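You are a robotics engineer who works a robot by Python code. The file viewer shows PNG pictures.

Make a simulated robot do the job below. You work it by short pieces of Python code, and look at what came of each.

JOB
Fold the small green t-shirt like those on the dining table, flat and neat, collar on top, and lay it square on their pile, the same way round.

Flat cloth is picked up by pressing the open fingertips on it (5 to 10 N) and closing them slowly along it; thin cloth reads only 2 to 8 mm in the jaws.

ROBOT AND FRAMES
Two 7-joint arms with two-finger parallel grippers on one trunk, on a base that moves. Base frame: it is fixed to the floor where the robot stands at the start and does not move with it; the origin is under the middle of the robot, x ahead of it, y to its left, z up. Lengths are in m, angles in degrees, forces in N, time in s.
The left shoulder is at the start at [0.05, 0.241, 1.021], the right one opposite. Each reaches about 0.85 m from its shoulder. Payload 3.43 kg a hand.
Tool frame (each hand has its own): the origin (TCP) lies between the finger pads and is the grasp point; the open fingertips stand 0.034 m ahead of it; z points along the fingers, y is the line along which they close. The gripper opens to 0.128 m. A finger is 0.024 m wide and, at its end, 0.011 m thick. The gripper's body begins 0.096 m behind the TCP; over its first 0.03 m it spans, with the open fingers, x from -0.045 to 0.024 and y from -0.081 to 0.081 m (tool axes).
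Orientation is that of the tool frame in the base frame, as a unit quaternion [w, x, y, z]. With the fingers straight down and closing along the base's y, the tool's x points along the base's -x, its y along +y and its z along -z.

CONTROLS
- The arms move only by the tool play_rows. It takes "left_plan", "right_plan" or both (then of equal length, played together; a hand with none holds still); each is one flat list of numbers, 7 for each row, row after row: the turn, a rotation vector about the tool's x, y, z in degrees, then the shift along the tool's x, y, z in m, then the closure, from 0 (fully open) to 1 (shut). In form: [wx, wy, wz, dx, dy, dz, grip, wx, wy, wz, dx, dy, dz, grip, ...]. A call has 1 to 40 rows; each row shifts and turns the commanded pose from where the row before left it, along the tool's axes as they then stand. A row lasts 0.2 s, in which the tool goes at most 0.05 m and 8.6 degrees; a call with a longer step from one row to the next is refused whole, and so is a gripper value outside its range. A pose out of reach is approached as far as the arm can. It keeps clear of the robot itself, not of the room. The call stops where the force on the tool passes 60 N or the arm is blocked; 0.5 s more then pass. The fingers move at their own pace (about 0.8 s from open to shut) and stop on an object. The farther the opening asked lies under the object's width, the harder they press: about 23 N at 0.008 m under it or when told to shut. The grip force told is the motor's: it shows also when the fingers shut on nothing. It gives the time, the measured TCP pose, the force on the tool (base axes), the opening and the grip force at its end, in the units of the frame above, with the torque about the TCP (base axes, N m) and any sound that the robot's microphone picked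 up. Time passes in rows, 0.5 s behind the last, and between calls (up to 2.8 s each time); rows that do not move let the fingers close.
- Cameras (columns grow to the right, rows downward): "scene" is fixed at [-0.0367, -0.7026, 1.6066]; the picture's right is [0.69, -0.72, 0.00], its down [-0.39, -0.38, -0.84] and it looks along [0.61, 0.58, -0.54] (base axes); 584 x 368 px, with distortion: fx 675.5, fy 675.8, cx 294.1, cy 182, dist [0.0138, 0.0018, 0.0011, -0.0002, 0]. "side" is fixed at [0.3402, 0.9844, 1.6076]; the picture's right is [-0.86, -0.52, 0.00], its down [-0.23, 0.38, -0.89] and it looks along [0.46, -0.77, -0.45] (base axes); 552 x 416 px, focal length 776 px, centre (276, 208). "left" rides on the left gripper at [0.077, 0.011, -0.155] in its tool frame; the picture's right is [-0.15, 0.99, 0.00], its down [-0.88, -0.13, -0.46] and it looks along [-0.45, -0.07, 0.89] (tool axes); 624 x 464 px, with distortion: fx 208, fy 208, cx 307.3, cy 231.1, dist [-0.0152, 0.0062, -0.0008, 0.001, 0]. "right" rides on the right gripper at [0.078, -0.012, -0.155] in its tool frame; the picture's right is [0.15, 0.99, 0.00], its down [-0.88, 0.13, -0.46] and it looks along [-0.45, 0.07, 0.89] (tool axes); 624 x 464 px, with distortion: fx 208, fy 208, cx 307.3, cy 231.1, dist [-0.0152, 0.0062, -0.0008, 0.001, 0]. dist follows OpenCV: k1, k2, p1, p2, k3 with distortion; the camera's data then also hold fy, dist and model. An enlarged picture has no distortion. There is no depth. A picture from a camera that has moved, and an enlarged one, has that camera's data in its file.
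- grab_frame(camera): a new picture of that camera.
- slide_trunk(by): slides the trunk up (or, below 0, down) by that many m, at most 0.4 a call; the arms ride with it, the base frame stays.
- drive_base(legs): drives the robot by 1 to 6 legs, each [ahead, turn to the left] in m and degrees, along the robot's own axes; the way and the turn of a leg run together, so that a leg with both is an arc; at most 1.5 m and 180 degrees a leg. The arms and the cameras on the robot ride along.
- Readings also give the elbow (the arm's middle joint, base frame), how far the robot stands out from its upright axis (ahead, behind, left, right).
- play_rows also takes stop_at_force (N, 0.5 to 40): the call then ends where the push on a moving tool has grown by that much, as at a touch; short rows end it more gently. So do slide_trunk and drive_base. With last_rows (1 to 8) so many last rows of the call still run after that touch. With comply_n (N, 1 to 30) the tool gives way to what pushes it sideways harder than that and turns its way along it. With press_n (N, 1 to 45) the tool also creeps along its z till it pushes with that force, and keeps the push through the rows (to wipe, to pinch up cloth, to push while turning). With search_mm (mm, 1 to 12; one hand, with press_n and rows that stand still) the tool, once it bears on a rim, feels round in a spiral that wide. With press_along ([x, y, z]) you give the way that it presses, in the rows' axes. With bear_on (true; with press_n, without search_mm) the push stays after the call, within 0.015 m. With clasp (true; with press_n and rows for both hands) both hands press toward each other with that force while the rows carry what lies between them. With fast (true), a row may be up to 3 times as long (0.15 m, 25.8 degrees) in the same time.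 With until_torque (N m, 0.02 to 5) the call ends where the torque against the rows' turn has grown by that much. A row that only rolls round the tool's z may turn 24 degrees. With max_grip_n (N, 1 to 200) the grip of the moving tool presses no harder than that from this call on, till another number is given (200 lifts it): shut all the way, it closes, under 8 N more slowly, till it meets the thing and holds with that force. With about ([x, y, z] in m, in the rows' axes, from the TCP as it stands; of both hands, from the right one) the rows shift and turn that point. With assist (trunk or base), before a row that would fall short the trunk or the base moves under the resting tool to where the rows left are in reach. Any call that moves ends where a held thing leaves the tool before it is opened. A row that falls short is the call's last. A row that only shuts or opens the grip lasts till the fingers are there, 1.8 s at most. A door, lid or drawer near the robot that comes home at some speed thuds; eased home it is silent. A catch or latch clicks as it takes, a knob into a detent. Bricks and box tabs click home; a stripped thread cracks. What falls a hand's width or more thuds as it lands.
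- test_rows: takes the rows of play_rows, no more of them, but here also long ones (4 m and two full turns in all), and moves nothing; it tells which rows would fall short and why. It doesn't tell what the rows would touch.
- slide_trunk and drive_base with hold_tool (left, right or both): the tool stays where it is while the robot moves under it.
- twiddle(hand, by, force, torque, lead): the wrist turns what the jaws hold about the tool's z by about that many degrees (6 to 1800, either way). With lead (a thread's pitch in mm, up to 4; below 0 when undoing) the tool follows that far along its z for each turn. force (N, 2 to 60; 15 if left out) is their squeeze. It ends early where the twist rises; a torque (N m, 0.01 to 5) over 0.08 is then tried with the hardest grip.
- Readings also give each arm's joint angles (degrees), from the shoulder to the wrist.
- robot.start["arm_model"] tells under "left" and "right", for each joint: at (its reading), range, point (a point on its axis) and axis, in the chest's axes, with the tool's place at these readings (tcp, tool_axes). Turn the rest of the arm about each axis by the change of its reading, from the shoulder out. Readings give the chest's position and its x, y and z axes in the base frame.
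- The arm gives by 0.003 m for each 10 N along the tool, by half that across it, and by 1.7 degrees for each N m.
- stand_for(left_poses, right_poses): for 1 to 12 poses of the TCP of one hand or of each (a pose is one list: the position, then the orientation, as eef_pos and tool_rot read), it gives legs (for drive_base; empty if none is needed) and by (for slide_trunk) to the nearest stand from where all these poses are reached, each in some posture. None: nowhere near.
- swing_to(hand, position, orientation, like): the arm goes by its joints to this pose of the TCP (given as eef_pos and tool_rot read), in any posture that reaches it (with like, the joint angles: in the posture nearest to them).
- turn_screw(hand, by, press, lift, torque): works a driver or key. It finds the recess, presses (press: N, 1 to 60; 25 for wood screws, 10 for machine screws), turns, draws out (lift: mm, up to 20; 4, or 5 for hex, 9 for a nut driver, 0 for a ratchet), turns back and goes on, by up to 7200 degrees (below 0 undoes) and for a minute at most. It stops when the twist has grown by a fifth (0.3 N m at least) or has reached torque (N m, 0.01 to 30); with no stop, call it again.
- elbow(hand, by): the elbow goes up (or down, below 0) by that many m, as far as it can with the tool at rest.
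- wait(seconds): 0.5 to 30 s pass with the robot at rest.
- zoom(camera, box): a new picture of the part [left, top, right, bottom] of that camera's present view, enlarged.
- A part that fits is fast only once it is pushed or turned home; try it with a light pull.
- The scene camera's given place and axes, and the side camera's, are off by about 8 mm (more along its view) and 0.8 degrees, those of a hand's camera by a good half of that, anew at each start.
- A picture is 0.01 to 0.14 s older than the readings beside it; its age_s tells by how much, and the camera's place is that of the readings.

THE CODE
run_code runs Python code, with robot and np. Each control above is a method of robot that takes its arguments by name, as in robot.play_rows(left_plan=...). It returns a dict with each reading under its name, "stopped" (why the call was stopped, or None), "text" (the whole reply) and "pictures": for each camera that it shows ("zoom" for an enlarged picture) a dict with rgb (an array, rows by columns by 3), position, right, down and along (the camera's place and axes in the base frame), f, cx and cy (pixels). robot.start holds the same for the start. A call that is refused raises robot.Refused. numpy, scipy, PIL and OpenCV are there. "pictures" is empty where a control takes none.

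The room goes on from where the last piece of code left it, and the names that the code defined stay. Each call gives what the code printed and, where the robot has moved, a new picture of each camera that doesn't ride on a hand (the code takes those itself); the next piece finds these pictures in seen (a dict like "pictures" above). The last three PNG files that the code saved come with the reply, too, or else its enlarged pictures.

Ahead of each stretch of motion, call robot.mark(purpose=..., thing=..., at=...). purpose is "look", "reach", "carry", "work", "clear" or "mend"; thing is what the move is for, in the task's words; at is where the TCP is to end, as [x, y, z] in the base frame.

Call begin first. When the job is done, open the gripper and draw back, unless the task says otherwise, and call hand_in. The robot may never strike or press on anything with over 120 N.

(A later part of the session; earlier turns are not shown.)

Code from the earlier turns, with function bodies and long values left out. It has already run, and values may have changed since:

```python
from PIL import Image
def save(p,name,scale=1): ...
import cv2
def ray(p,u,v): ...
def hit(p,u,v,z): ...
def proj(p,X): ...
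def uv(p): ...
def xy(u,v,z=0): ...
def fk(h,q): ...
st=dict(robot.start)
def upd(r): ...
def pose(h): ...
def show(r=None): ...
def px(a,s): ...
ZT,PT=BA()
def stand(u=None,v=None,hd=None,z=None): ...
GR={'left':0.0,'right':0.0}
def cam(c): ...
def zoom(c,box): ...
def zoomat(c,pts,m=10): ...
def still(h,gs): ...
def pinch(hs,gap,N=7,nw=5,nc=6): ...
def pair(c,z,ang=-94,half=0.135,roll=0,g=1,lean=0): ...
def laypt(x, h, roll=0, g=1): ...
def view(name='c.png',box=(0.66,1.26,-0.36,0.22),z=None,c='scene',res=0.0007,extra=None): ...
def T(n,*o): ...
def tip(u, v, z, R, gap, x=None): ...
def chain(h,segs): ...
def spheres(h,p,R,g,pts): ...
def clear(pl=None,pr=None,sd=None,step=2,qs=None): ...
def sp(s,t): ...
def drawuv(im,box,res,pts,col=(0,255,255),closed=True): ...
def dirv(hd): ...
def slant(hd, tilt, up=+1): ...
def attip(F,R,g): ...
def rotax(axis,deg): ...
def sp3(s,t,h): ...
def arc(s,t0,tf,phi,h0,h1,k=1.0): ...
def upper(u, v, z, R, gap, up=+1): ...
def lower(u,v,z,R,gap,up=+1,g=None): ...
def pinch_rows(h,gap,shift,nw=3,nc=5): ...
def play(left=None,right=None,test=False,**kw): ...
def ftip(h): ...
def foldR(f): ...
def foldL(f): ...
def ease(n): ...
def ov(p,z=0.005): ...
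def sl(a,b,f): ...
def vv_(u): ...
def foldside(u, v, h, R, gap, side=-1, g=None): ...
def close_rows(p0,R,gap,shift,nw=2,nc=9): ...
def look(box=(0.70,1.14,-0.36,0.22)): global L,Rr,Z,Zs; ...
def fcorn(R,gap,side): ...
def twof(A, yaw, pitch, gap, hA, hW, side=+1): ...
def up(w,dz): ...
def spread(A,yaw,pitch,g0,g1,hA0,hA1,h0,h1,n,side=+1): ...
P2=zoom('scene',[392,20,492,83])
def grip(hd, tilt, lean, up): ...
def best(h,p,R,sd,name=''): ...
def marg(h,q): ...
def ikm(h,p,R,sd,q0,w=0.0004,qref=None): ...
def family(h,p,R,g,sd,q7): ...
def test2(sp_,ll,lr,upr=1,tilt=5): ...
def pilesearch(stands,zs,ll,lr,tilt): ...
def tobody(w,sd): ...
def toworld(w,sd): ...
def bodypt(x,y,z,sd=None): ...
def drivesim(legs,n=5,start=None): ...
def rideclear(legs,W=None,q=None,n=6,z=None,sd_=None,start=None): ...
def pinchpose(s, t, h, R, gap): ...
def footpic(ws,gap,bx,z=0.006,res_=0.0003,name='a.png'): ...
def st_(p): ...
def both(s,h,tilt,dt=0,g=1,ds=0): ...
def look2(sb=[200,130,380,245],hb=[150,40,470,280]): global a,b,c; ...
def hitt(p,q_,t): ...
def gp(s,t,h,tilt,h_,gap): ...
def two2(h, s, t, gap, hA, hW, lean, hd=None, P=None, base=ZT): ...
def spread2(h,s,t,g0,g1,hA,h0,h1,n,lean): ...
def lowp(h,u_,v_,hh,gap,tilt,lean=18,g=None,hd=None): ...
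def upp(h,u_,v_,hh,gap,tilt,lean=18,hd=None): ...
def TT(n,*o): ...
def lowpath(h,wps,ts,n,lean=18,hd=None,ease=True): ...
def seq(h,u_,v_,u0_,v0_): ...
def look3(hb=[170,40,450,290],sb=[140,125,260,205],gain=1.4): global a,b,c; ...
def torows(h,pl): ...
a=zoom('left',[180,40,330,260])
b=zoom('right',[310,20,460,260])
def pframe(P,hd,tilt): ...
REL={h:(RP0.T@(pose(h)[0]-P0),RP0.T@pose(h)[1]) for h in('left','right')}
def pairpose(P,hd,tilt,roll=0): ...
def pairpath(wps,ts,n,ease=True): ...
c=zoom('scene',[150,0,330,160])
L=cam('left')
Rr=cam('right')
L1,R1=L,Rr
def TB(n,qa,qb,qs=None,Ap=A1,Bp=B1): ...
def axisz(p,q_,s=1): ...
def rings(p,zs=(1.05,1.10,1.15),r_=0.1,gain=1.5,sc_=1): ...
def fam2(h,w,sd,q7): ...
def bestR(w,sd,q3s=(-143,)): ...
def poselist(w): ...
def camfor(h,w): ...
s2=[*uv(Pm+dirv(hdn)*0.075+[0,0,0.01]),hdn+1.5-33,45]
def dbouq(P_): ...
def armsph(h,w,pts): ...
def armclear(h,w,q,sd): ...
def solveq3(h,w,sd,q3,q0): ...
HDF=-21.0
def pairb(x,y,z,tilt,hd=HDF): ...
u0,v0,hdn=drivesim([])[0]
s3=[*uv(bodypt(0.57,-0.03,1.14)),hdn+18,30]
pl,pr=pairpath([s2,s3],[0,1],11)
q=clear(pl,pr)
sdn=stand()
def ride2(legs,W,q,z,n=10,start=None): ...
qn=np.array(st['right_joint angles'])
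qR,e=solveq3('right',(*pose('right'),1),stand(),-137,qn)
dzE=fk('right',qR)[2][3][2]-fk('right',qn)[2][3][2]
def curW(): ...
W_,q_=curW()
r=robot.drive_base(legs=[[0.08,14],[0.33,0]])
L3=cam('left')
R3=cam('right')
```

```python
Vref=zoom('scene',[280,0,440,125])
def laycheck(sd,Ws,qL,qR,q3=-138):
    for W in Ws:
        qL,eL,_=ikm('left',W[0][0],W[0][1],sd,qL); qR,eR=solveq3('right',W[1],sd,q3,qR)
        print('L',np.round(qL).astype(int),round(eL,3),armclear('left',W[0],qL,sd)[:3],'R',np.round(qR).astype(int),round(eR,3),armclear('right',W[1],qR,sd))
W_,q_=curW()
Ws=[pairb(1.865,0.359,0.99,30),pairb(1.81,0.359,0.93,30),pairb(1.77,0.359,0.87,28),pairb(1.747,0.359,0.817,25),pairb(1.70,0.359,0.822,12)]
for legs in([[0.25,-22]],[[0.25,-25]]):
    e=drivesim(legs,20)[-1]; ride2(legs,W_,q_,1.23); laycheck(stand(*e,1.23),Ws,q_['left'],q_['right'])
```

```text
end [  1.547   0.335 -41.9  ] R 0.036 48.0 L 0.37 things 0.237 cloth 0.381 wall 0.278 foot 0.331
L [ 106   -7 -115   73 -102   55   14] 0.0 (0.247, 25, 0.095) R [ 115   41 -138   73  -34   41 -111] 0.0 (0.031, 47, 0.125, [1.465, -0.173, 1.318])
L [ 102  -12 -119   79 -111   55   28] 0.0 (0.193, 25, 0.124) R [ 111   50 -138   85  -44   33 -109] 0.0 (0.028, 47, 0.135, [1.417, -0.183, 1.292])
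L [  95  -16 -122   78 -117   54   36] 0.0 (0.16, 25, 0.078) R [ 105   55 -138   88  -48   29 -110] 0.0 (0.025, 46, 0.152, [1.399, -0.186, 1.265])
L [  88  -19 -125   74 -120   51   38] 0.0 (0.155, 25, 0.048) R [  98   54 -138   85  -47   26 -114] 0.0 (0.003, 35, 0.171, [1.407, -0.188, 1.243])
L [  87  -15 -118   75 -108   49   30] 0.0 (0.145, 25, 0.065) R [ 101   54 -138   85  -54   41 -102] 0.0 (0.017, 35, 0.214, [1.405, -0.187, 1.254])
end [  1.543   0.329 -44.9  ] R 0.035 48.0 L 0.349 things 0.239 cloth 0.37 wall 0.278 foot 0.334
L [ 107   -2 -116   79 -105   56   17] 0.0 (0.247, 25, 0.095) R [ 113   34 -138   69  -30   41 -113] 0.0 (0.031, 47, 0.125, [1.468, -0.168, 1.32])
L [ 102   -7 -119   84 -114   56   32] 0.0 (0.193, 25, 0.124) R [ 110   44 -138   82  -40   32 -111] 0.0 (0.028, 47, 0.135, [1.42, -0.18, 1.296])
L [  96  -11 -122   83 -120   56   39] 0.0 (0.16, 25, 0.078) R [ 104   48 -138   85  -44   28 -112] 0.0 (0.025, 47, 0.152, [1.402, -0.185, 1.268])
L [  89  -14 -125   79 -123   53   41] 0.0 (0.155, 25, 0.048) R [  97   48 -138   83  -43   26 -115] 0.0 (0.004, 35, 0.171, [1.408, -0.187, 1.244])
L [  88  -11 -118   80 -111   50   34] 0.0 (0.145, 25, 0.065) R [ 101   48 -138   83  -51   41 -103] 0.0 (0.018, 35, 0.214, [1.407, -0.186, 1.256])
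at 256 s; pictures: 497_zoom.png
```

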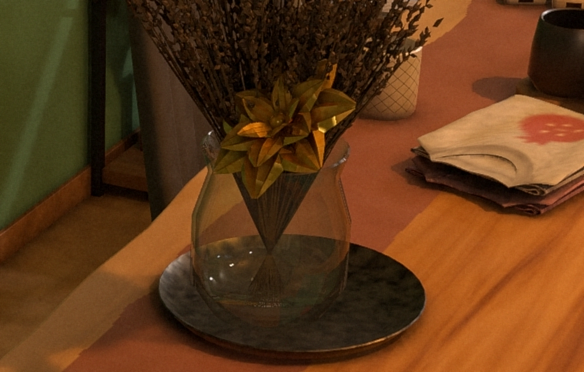

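```python
robot.mark(purpose='carry',thing='small green t-shirt (folded)',at=list(xy(1.89,-0.12,1.19)))
r=robot.drive_base(legs=[[0.25,-23.5]]); upd(r); show()
L4=cam('left'); R4=cam('right')
Image.fromarray(np.hstack([L4['rgb'],R4['rgb']])).resize((1872,696),Image.LANCZOS).save('h.png')
def vasecheck():
    Vn=zoom('scene',[280,0,440,125]); g0=cv2.cvtColor(Vref['rgb'],cv2.COLOR_RGB2GRAY).astype(np.float32); g1=cv2.cvtColor(Vn['rgb'],cv2.COLOR_RGB2GRAY).astype(np.float32)
    print('vase shift px',np.round(cv2.phaseCorrelate(g0[0:200,180:380],g1[0:200,180:380])[0],2)); return Vn
Vn=vasecheck(); save(Vn,'a.png',1)
```

```text
t 258.3 stopped None base [1.3718, 0.7782, -26.0] uv [1.5423 0.3297] chest z 1.2302 out [0.61, 0.28, 0.42, 0.44]
  left tcp uv [ 1.9482 -0.0102  1.1907] F [-0.9, -1.1, 3.7] gap 0.0074 gf 20.9 elb uv [1.9909 0.3915 1.402 ] q [127.7, 25.2, -106.9, 102.6, -87.8, 64.0, 0.1]
  right tcp uv [ 1.887  -0.1451  1.1903] F [2.7, -2.0, -2.5] gap 0.0078 gf 22.1 elb uv [ 1.4622 -0.1045  1.437 ] q [139.9, 26.7, -137.4, 87.9, -36.4, 44.1, -78.2]
vase shift px [-0.   -0.01]
at 259 s; pictures: scene, side, h.png, a.png
```

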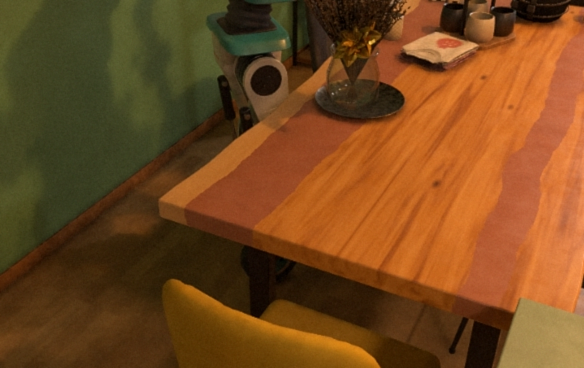

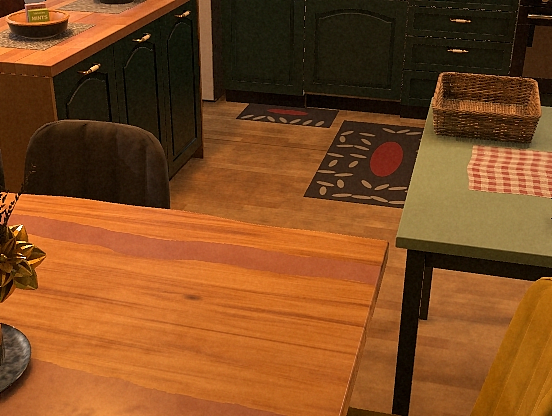

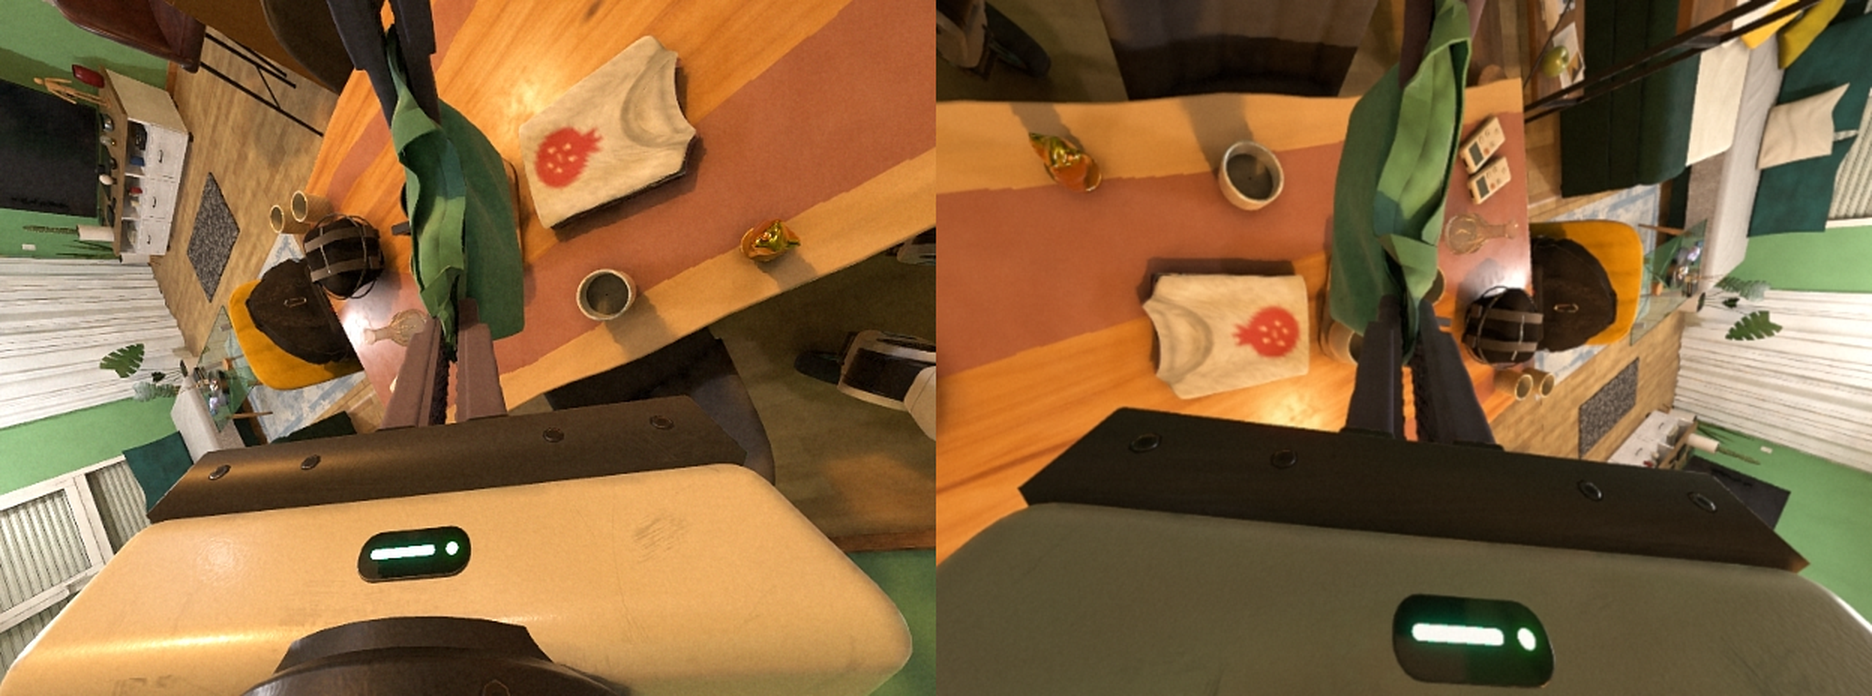

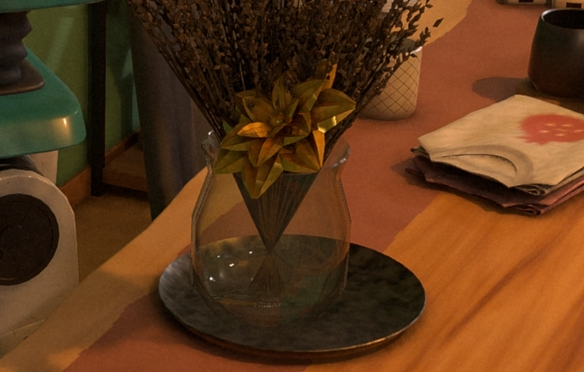

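```python
def topxy(p,x0,x1,y0,y1,z,res=0.0005,grid=0.02):
    xs=np.arange(x0,x1,res); ys=np.arange(y1,y0,-res); Y,X=np.meshgrid(ys,xs,indexing='ij')
    pts=np.c_[X.ravel(),Y.ravel(),np.full(X.size,z)]; w=proj(p,pts).astype(np.float32)
    w[(pts-np.array(p['position']))@np.array(p['along'])<0.02]=-10
    im=cv2.remap(np.ascontiguousarray(p['rgb']),w[:,0].reshape(X.shape),w[:,1].reshape(X.shape),cv2.INTER_CUBIC); ov=im.copy()
    for g in np.arange(np.ceil(x0/grid)*grid,x1,grid):
        c_=int(round((g-x0)/res)); cv2.line(ov,(c_,0),(c_,im.shape[0]),(255,255,255),1)
        for I in(im,ov): cv2.putText(I,'%.2f'%g,(c_+2,12),0,0.36,(255,255,0),1)
    for g in np.arange(np.ceil(y0/grid)*grid,y1,grid):
        r_=int(round((y1-g)/res)); cv2.line(ov,(0,r_),(im.shape[1],r_),(255,255,255),1)
        for I in(im,ov): cv2.putText(I,'%.2f'%g,(2,r_-2),0,0.36,(255,255,0),1)
    return cv2.addWeighted(im,0.8,ov,0.2,0)
PB=(1.65,1.96,0.23,0.49)
cs=[np.array([x_,y_,0.79]) for x_ in PB[:2] for y_ in PB[2:]]
A4=zoomat('left',cs,2); B4=zoomat('right',cs,2)
Image.fromarray(np.hstack([topxy(p,*PB,ZT+0.035) for p in(A4,B4,P2)])).save('a.png')
Image.fromarray(np.hstack([A4['rgb'],B4['rgb']])).resize((1872,687),Image.LANCZOS).save('b.png')
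```

```text
at 259 s; pictures: a.png, b.png
```

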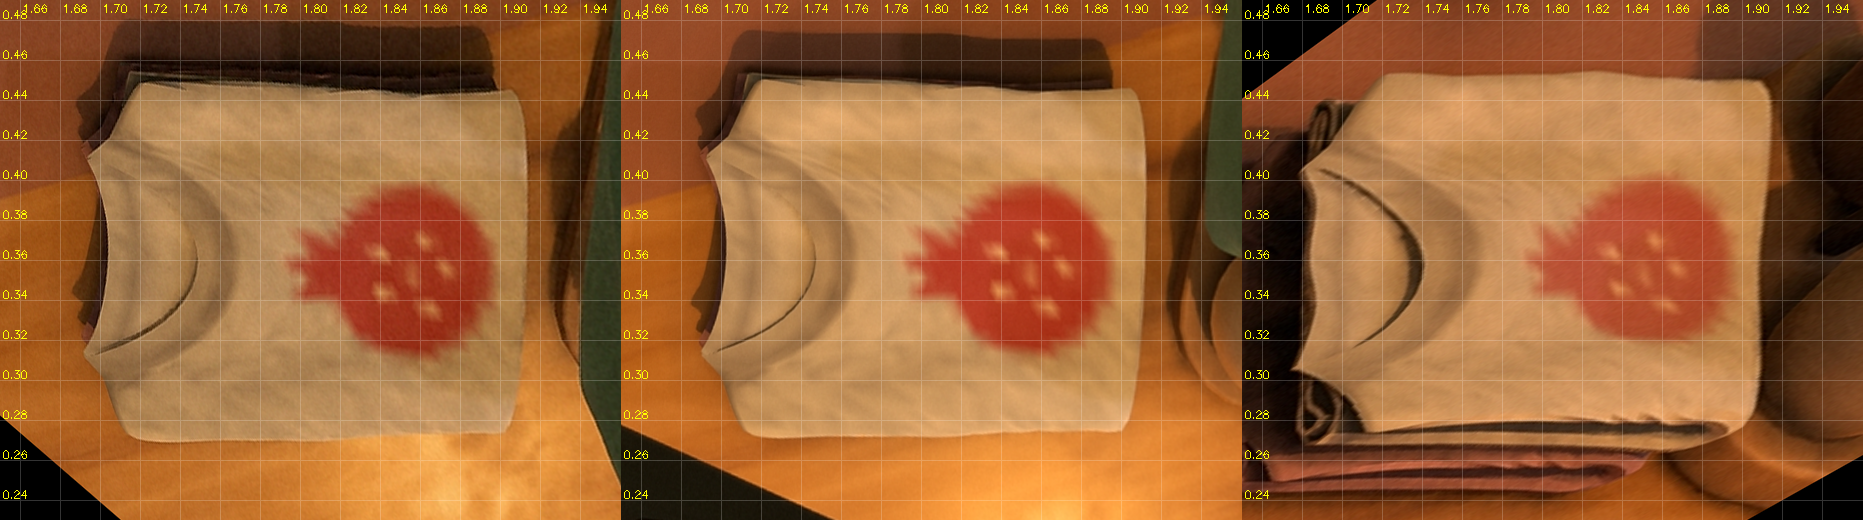

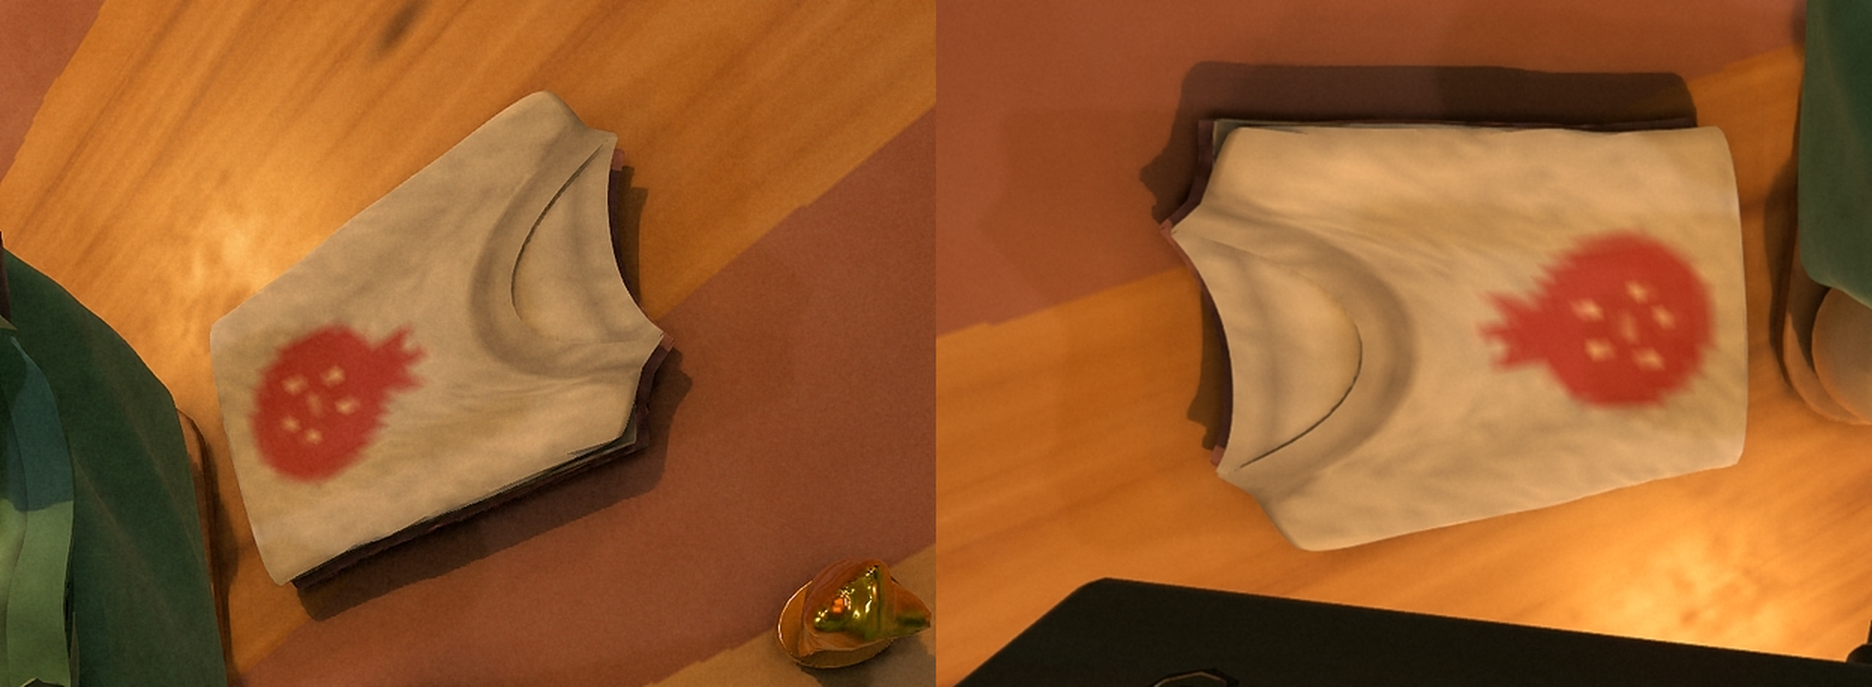

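```python
def pairnow():
    Pm=(ftip('left')+ftip('right'))/2; Rp=pose('right')[1]@REL['right'][1].T
    z_=Rp[:,2]; y_=Rp[:,1]; x_=Rp[:,0]
    hd=np.degrees(np.arctan2(x_[1],x_[0]))-90-17.5; tl=np.degrees(np.arctan2(z_@dirv(hd),-z_[2]))
    return [*uv(Pm),hd,tl]
def wb(x,y,z,tl,hd=HDF): return [*uv(np.array([x,y,z])),hd,tl]
def status():
    W_,q_=curW(); sd=stand()
    print('R',armclear('right',W_['right'],q_['right'],sd),'L',armclear('left',W_['left'],q_['left'],sd),'chest',st['chest position'][2])
s4=pairnow(); print(np.round(s4,3))
pl,pr=pairpath([s4,wb(1.864,0.385,1.11,27),wb(1.864,0.358,1.02,25)],[0,0.6,1],11)
q=clear(pl,pr); print(armclear('right',pr[-1],q['right'],stand())); play(pl,pr,test=True)
robot.mark(purpose='carry',thing='small green t-shirt (onto the pile)',at=list(pr[-1][0]))
play(pl,pr); status()
def look4(sb=[370,0,510,90]):
    global a,b,c,L,Rr
    L=cam('left'); Rr=cam('right'); c=zoom('scene',sb); save(c,'b.png',2)
    Image.fromarray(np.hstack([L['rgb'][:330,130:530],Rr['rgb'][:330,100:500]])).resize((1760,726),Image.LANCZOS).save('h.png')
look4(); Vn=vasecheck()
```

```text
[  1.932  -0.086   1.163 -25.402  30.07 ]
{'arms': (np.float64(0.038), 0, (25, 25)), 'obs': (np.float64(0.041), 10, 'right', 37), 'ik': (np.float64(0.0), 10, 'right')} {'left': array([ 105.,   -1., -107.,   74.,  -99.,   61.,    7.]), 'right': array([ 105.,   39., -113.,   64.,  -55.,   59.,  -99.])}
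(0.027, 47, 0.142, [1.463, -0.18, 1.286])
[(1.1, 0.0233), (1.1, 0.0234)] every row is in reach
t 261.4 stopped None base [1.3723, 0.7781, -26.0] uv [1.5428 0.3294] chest z 1.2307 out [0.68, 0.28, 0.3, 0.48]
  left tcp uv [ 1.8979 -0.1435  1.0509] F [-0.3, -0.9, 2.9] gap 0.0074 gf 21.5 elb uv [1.9354 0.2422 1.324 ] q [108.9, -2.5, -112.4, 73.7, -93.7, 56.6, 7.7]
  right tcp uv [ 1.8478 -0.2831  1.0495] F [1.5, 0.8, -1.2] gap 0.0078 gf 22.4 elb uv [ 1.4699 -0.173   1.311 ] q [110.7, 36.4, -126.0, 64.5, -43.0, 54.2, -103.9]
R (0.03, 47, 0.142, [1.47, -0.173, 1.311]) L (0.264, 23, 0.115, [1.935, 0.242, 1.324]) chest 1.2307
vase shift px [-0.02 -0.  ]
at 262 s; pictures: scene, side, b.png, h.png
```

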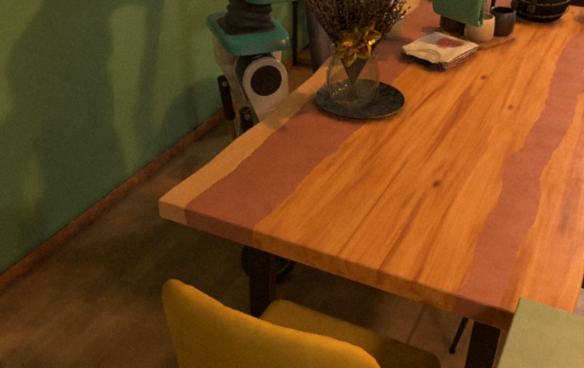

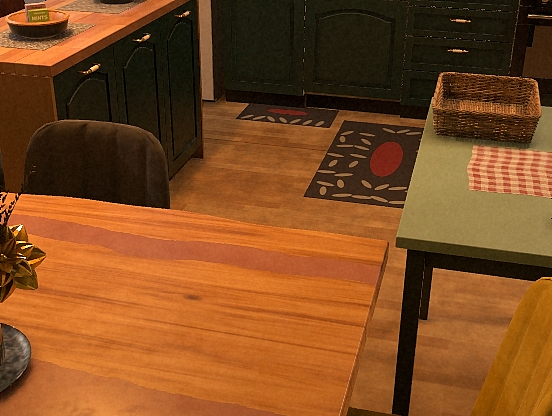

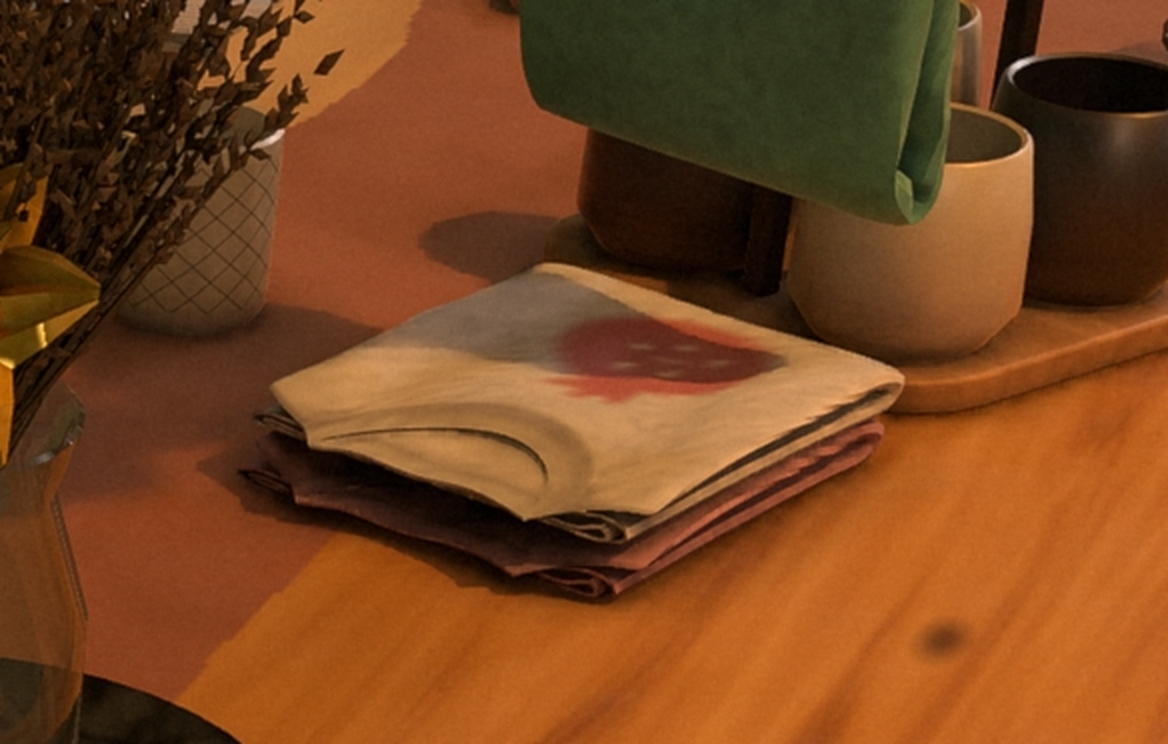

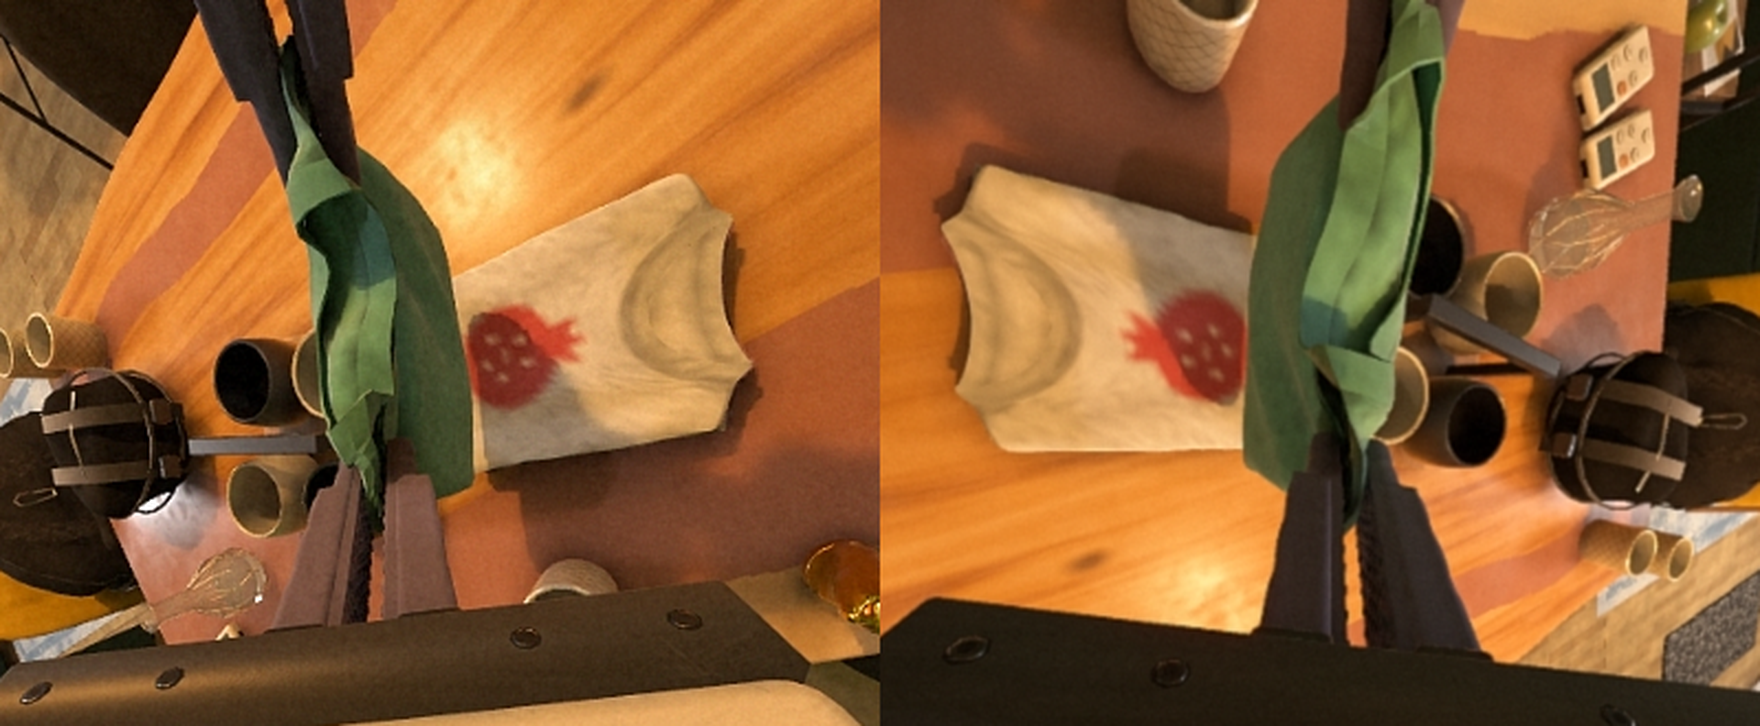

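```python
for z_ in(0.858,0.863): print(hit(c,*px((910,222),2),z_).round(4),hit(c,*px((548,112),2),z_).round(4))
print(hit(L,130+472/2.2,488/2.2,0.875).round(4),hit(L,130+440/2.2,235/2.2,0.875).round(4),hit(Rr,100+(1246-880)/2.2,462/2.2,0.875).round(4),hit(Rr,100+(1275-880)/2.2,165/2.2,0.875).round(4))
print(ftip('left').round(4),ftip('right').round(4))
qn=np.array(st['right_joint angles'])
for W in[pairb(1.84,0.358,0.955,24),pairb(1.80,0.358,0.91,20),pairb(1.77,0.358,0.86,15),pairb(1.757,0.358,0.82,12),pairb(1.757,0.358,0.82,5)]:
    print([(q3,)+armclear('right',W[1],solveq3('right',W[1],stand(),q3,qn)[0],stand())[:2] for q3 in(-120,-128,-135,-143)])
```

```text
[1.8915 0.2805 0.858 ] [1.9032 0.4529 0.858 ]
[1.8787 0.274  0.863 ] [1.8904 0.4452 0.863 ]
[1.8803 0.452  0.875 ] [1.8641 0.2743 0.875 ] [1.8639 0.2747 0.875 ] [1.8788 0.4615 0.875 ]
[1.866  0.4212 1.022 ] [1.8622 0.2941 1.0201]
[(-120, 0.026, 47), (-128, 0.028, 47), (-135, 0.029, 47), (-143, 0.031, 47)]
[(-120, 0.024, 46), (-128, 0.026, 47), (-135, 0.028, 47), (-143, 0.029, 47)]
[(-120, 0.019, 46), (-128, 0.023, 46), (-135, 0.025, 46), (-143, 0.027, 47)]
[(-120, 0.003, 38), (-128, 0.018, 38), (-135, 0.021, 46), (-143, 0.024, 46)]
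[(-120, 0.0, 38), (-128, 0.014, 38), (-135, 0.02, 46), (-143, 0.022, 46)]
at 262 s; pictures: none, as the robot has not moved
```

```python
s5=pairnow()
pl,pr=pairpath([s5,wb(1.880,0.357,0.975,25,-17.5),wb(1.878,0.357,0.953,25,-17.5),wb(1.853,0.357,0.942,24,-18.5),wb(1.826,0.358,0.926,22,-19.5)],[0,0.36,0.55,0.78,1],13)
q=clear(pl,pr); print(armclear('right',pr[-1],q['right'],stand())); play(pl,pr,test=True)
robot.mark(purpose='carry',thing='small green t-shirt (onto the pile)',at=list(pr[-1][0]))
play(pl,pr); status()
look4(); Vn=vasecheck()
```

```text
{'arms': (np.float64(0.038), 0, (25, 25)), 'obs': (np.float64(0.017), 12, 'right', 37), 'ik': (np.float64(0.0), 12, 'right')} {'left': array([  96.,   -4., -111.,   76., -107.,   57.,   18.]), 'right': array([  94.,   43., -110.,   69.,  -61.,   54., -101.])}
(0.021, 46, 0.117, [1.445, -0.187, 1.24])
[(0.9, 0.0122), (0.8, 0.013)] every row is in reach
t 265.4 stopped None base [1.3723, 0.7781, -26.0] uv [1.5428 0.3294] chest z 1.231 out [0.66, 0.28, 0.3, 0.5]
  left tcp uv [ 1.8617 -0.131   0.9557] F [1.5, 0.4, 4.6] gap 0.0074 gf 20.8 elb uv [1.9272 0.2228 1.282 ] q [101.4, -6.4, -118.4, 75.8, -100.6, 51.3, 20.1]
  right tcp uv [ 1.8136 -0.2714  0.9553] F [1.0, -1.1, -1.0] gap 0.0078 gf 22.7 elb uv [ 1.455 -0.184  1.269] q [101.5, 40.6, -124.6, 69.4, -48.8, 48.9, -105.3]
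R (0.026, 47, 0.118, [1.456, -0.184, 1.269]) L (0.231, 23, 0.108, [1.927, 0.223, 1.282]) chest 1.231
vase shift px [-0.02  0.01]
at 266 s; pictures: scene, side, b.png, h.png
```

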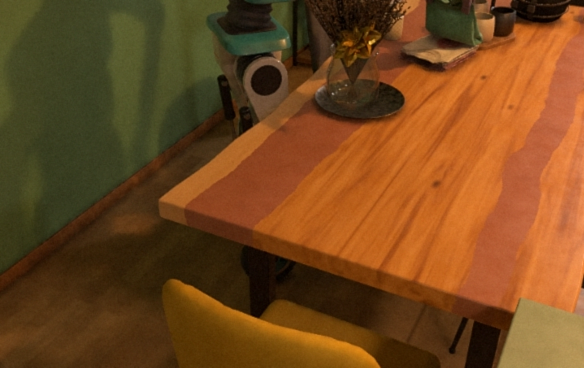

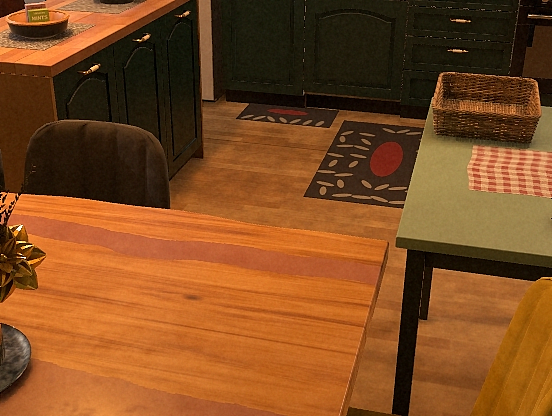

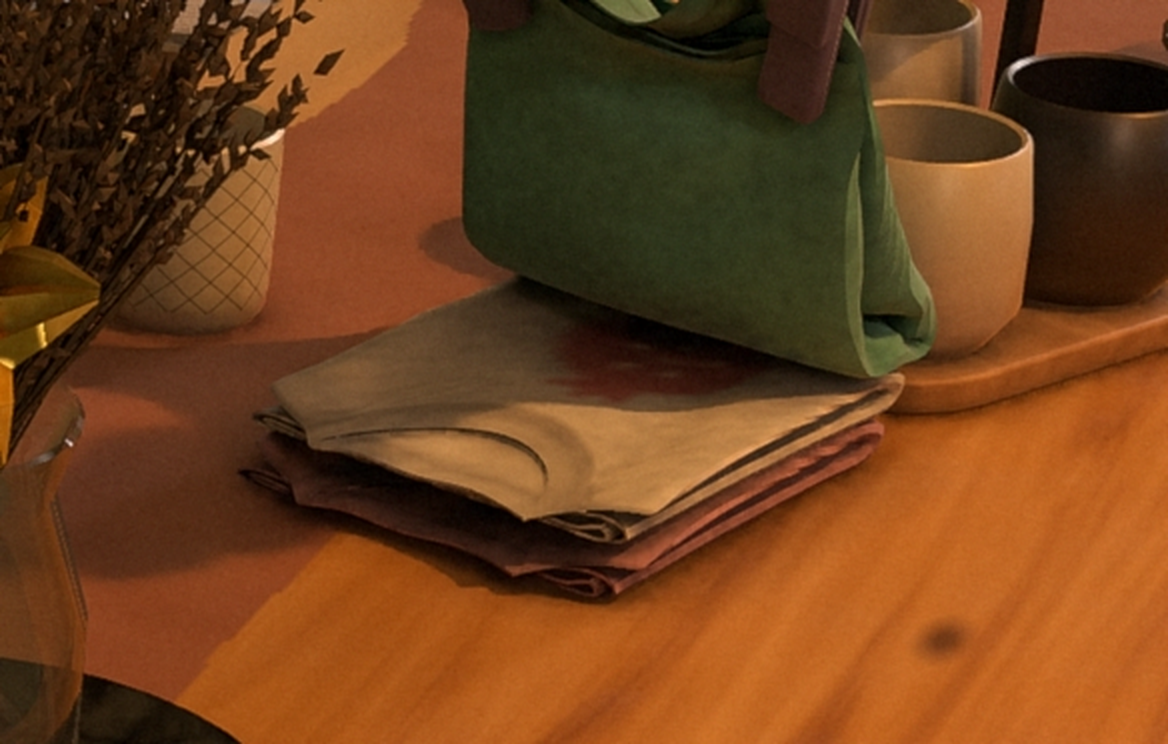

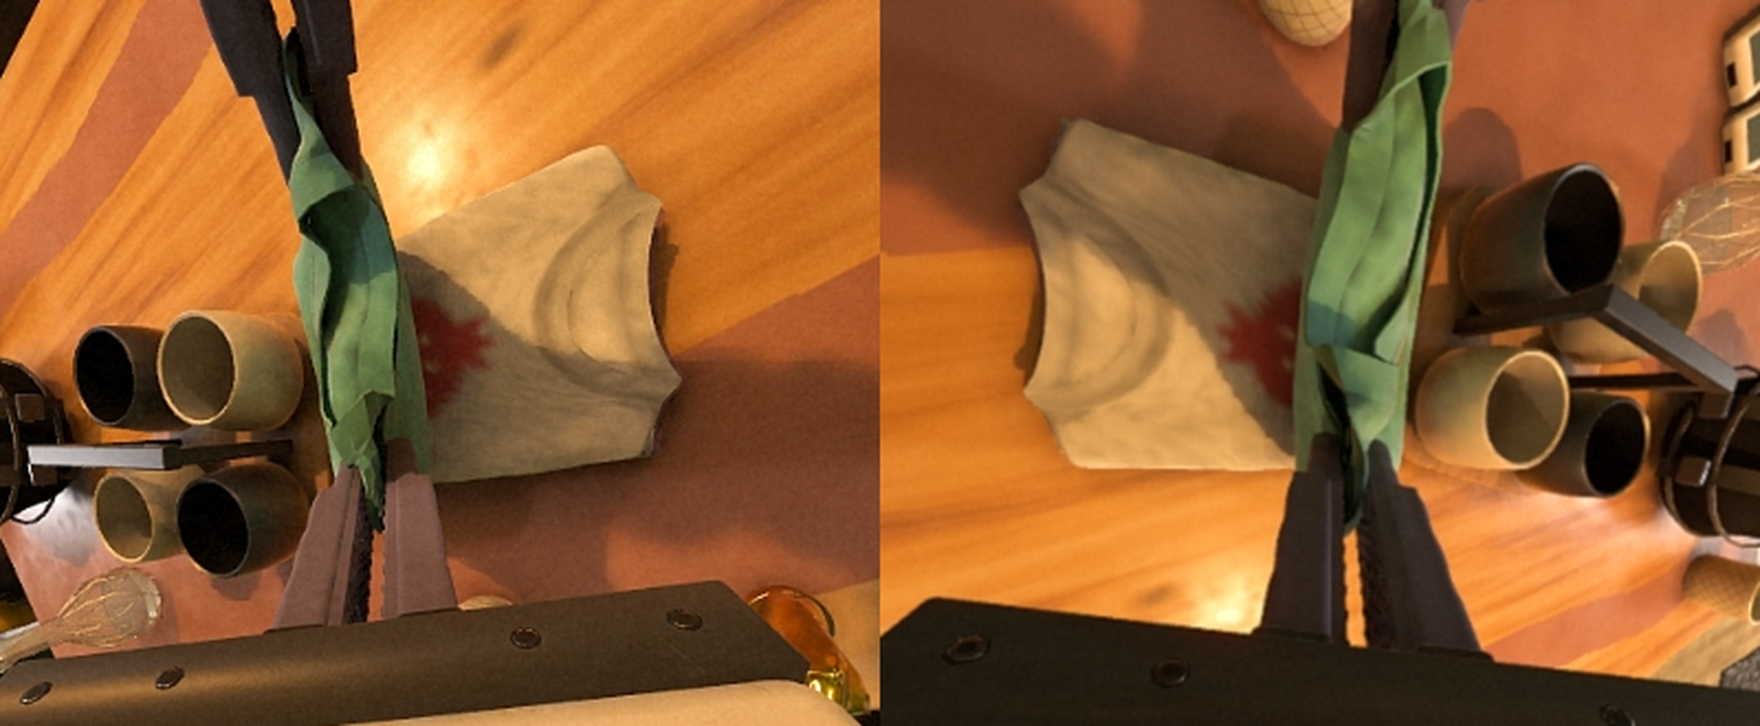

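```python
qn=np.array(st['right_joint angles']); qR,e=solveq3('right',(*pose('right'),1),stand(),-141,qn)
dzE=fk('right',qR)[2][3][2]-fk('right',qn)[2][3][2]; print(dzE)
r=robot.elbow(hand='right',by=float(dzE)); upd(r); show(); status()
s6=pairnow()
pl,pr=pairpath([s6,wb(1.792,0.358,0.896,18,-20.2),wb(1.768,0.358,0.86,14,-20.5)],[0,0.52,1],8)
q=clear(pl,pr); print(armclear('right',pr[-1],q['right'],stand())); play(pl,pr,test=True)
play(pl,pr); status()
look4(); Vn=vasecheck()
```

```text
0.032076366825437304
t 266.7 stopped None base [1.3723, 0.7781, -26.0] uv [1.5428 0.3294] chest z 1.2299 out [0.66, 0.28, 0.3, 0.48]
  left tcp uv [ 1.8617 -0.1314  0.9557] F [0.8, -0.1, 4.8] gap 0.0074 gf 21.6 elb uv [1.9262 0.2231 1.282 ] q [101.5, -6.4, -118.3, 75.7, -100.4, 51.4, 19.9]
  right tcp uv [ 1.814  -0.2715  0.9551] F [1.4, 0.0, -1.7] gap 0.0078 gf 22.6 elb uv [ 1.4748 -0.1746  1.3   ] q [108.9, 35.4, -140.2, 69.7, -32.9, 43.7, -112.2]
R (0.029, 47, 0.117, [1.475, -0.175, 1.3]) L (0.231, 23, 0.108, [1.927, 0.223, 1.282]) chest 1.2299
{'arms': (np.float64(0.038), 0, (25, 25)), 'obs': (np.float64(0.017), 7, 'right', 37), 'ik': (np.float64(0.0), 7, 'right')} {'left': array([  90.,   -6., -113.,   75., -106.,   52.,   21.]), 'right': array([  96.,   44., -125.,   73.,  -54.,   50., -101.])}
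(0.021, 46, 0.149, [1.44, -0.188, 1.244])
[(1.2, 0.0127), (1.2, 0.0129)] every row is in reach
t 268.7 stopped None base [1.3723, 0.7781, -26.0] uv [1.5428 0.3294] chest z 1.2296 out [0.62, 0.28, 0.3, 0.51]
  left tcp uv [ 1.8112 -0.1164  0.8912] F [0.5, 1.4, 2.4] gap 0.0074 gf 21.3 elb uv [1.9213 0.2142 1.242 ] q [94.1, -8.2, -119.5, 75.7, -101.7, 46.8, 22.6]
  right tcp uv [ 1.7615 -0.2562  0.8908] F [0.0, -0.7, -1.6] gap 0.0078 gf 22.3 elb uv [ 1.4414 -0.1871  1.249 ] q [97.7, 43.3, -127.6, 73.0, -51.8, 48.6, -102.8]
R (0.022, 46, 0.149, [1.442, -0.187, 1.249]) L (0.203, 25, 0.094, [1.922, 0.214, 1.242]) chest 1.2296
vase shift px [-0.   -0.01]
at 269 s; pictures: scene, side, b.png, h.png
```

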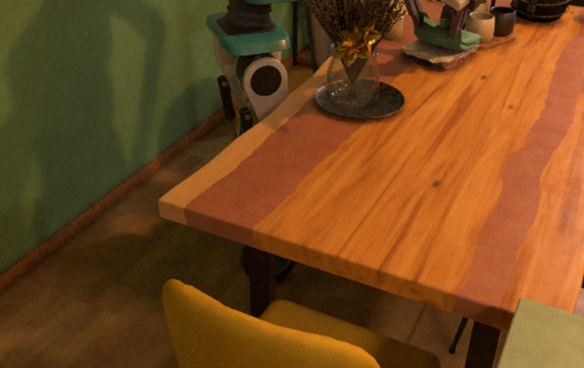

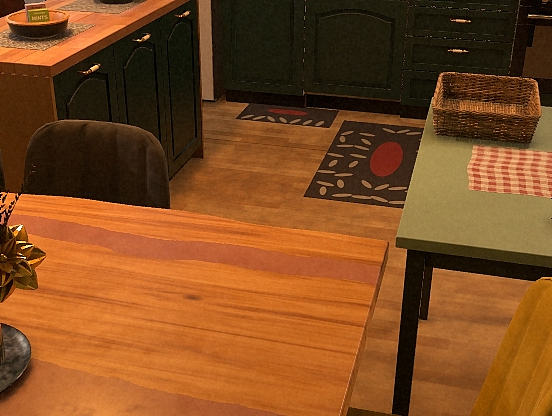

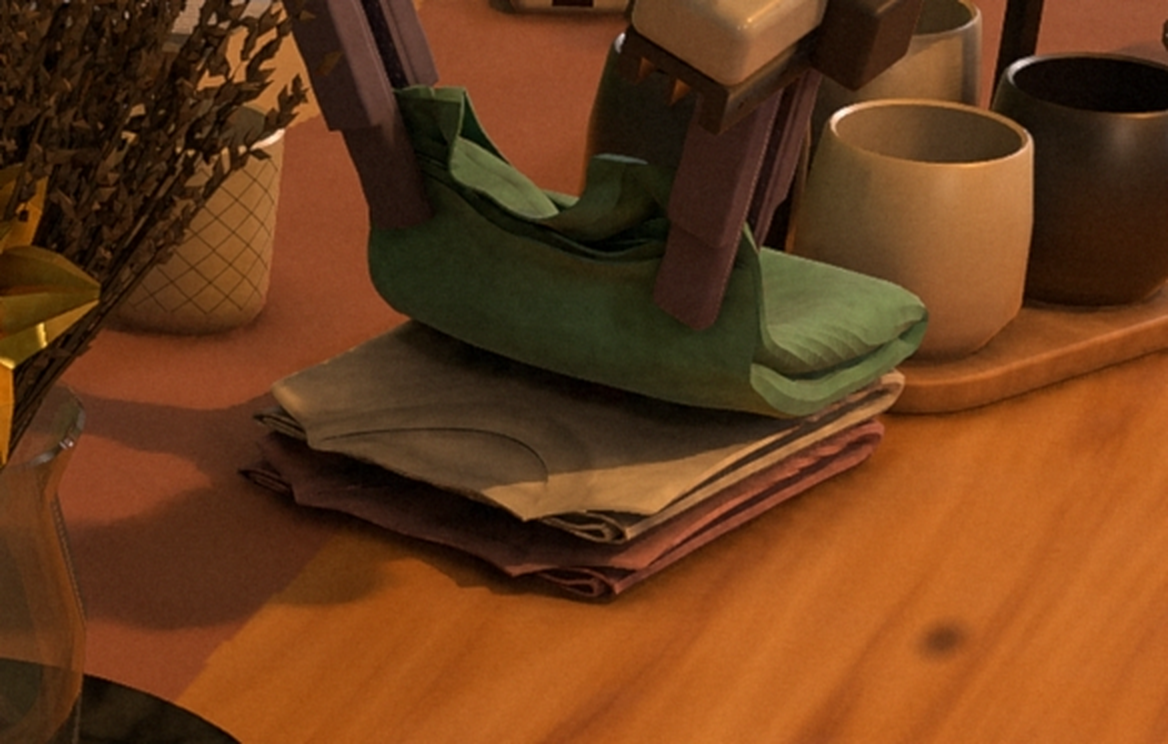

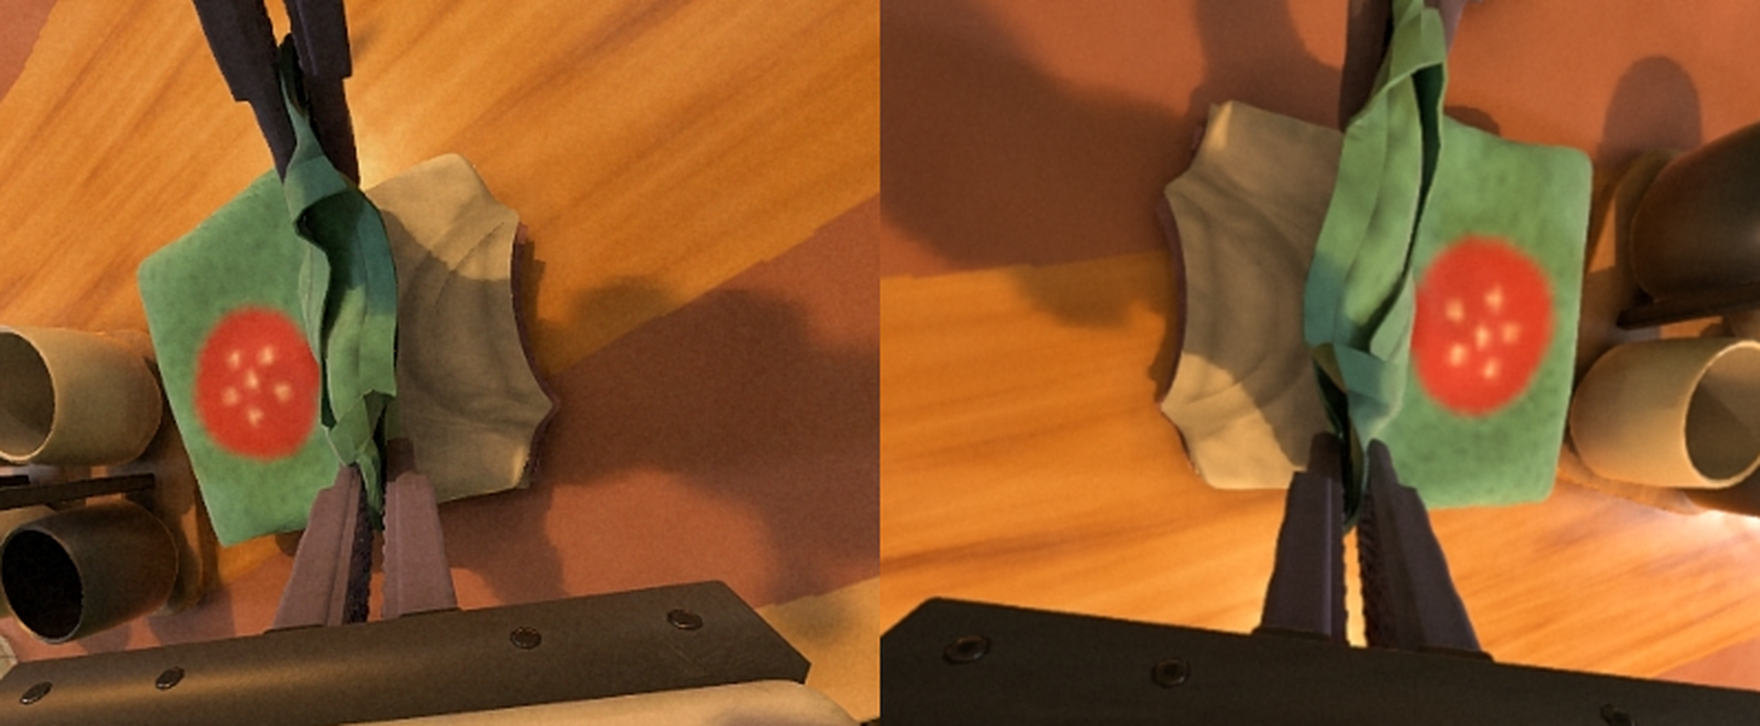

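```python
PILE=np.array([[1.714,0.448],[1.909,0.445],[1.912,0.36],[1.904,0.274],[1.714,0.271],[1.692,0.313],[1.703,0.36],[1.693,0.411]])
def pilepic(z,name='a.png',pics=None):
    global A5,B5
    cs=[np.array([x_,y_,z]) for x_ in PB[:2] for y_ in PB[2:]]
    A5=zoomat('left',cs,2); B5=zoomat('right',cs,2); ims=[]
    for p in ((A5,B5,zoom('scene',[385,10,495,85])) if pics is None else pics):
        im=topxy(p,*PB,z); cv2.polylines(im,[np.c_[(PILE[:,0]-PB[0])/0.0005,(PB[3]-PILE[:,1])/0.0005].astype(np.int32)],True,(0,255,255),1); ims.append(im)
    Image.fromarray(np.hstack(ims)).save(name)
pilepic(0.817)
def hity(p,q_,y):
    o_,d_=ray(p,*q_); return o_+d_*(y-o_[1])/d_[1]
prof=[(925,325),(880,362),(830,380),(790,385),(765,368),(755,330),(752,290)]
P_=np.array([hity(c,px(q_,2),0.274) for q_ in prof]); print(P_.round(3),np.linalg.norm(np.diff(P_,axis=0),axis=1).sum(),ftip('right').round(3))
```

```text
[[1.905 0.274 0.814]
 [1.872 0.274 0.808]
 [1.834 0.274 0.812]
 [1.803 0.274 0.819]
 [1.782 0.274 0.831]
 [1.77  0.274 0.85 ]
 [1.764 0.274 0.867]] 0.16789292590481986 [1.766 0.294 0.859]
at 269 s; pictures: a.png
```

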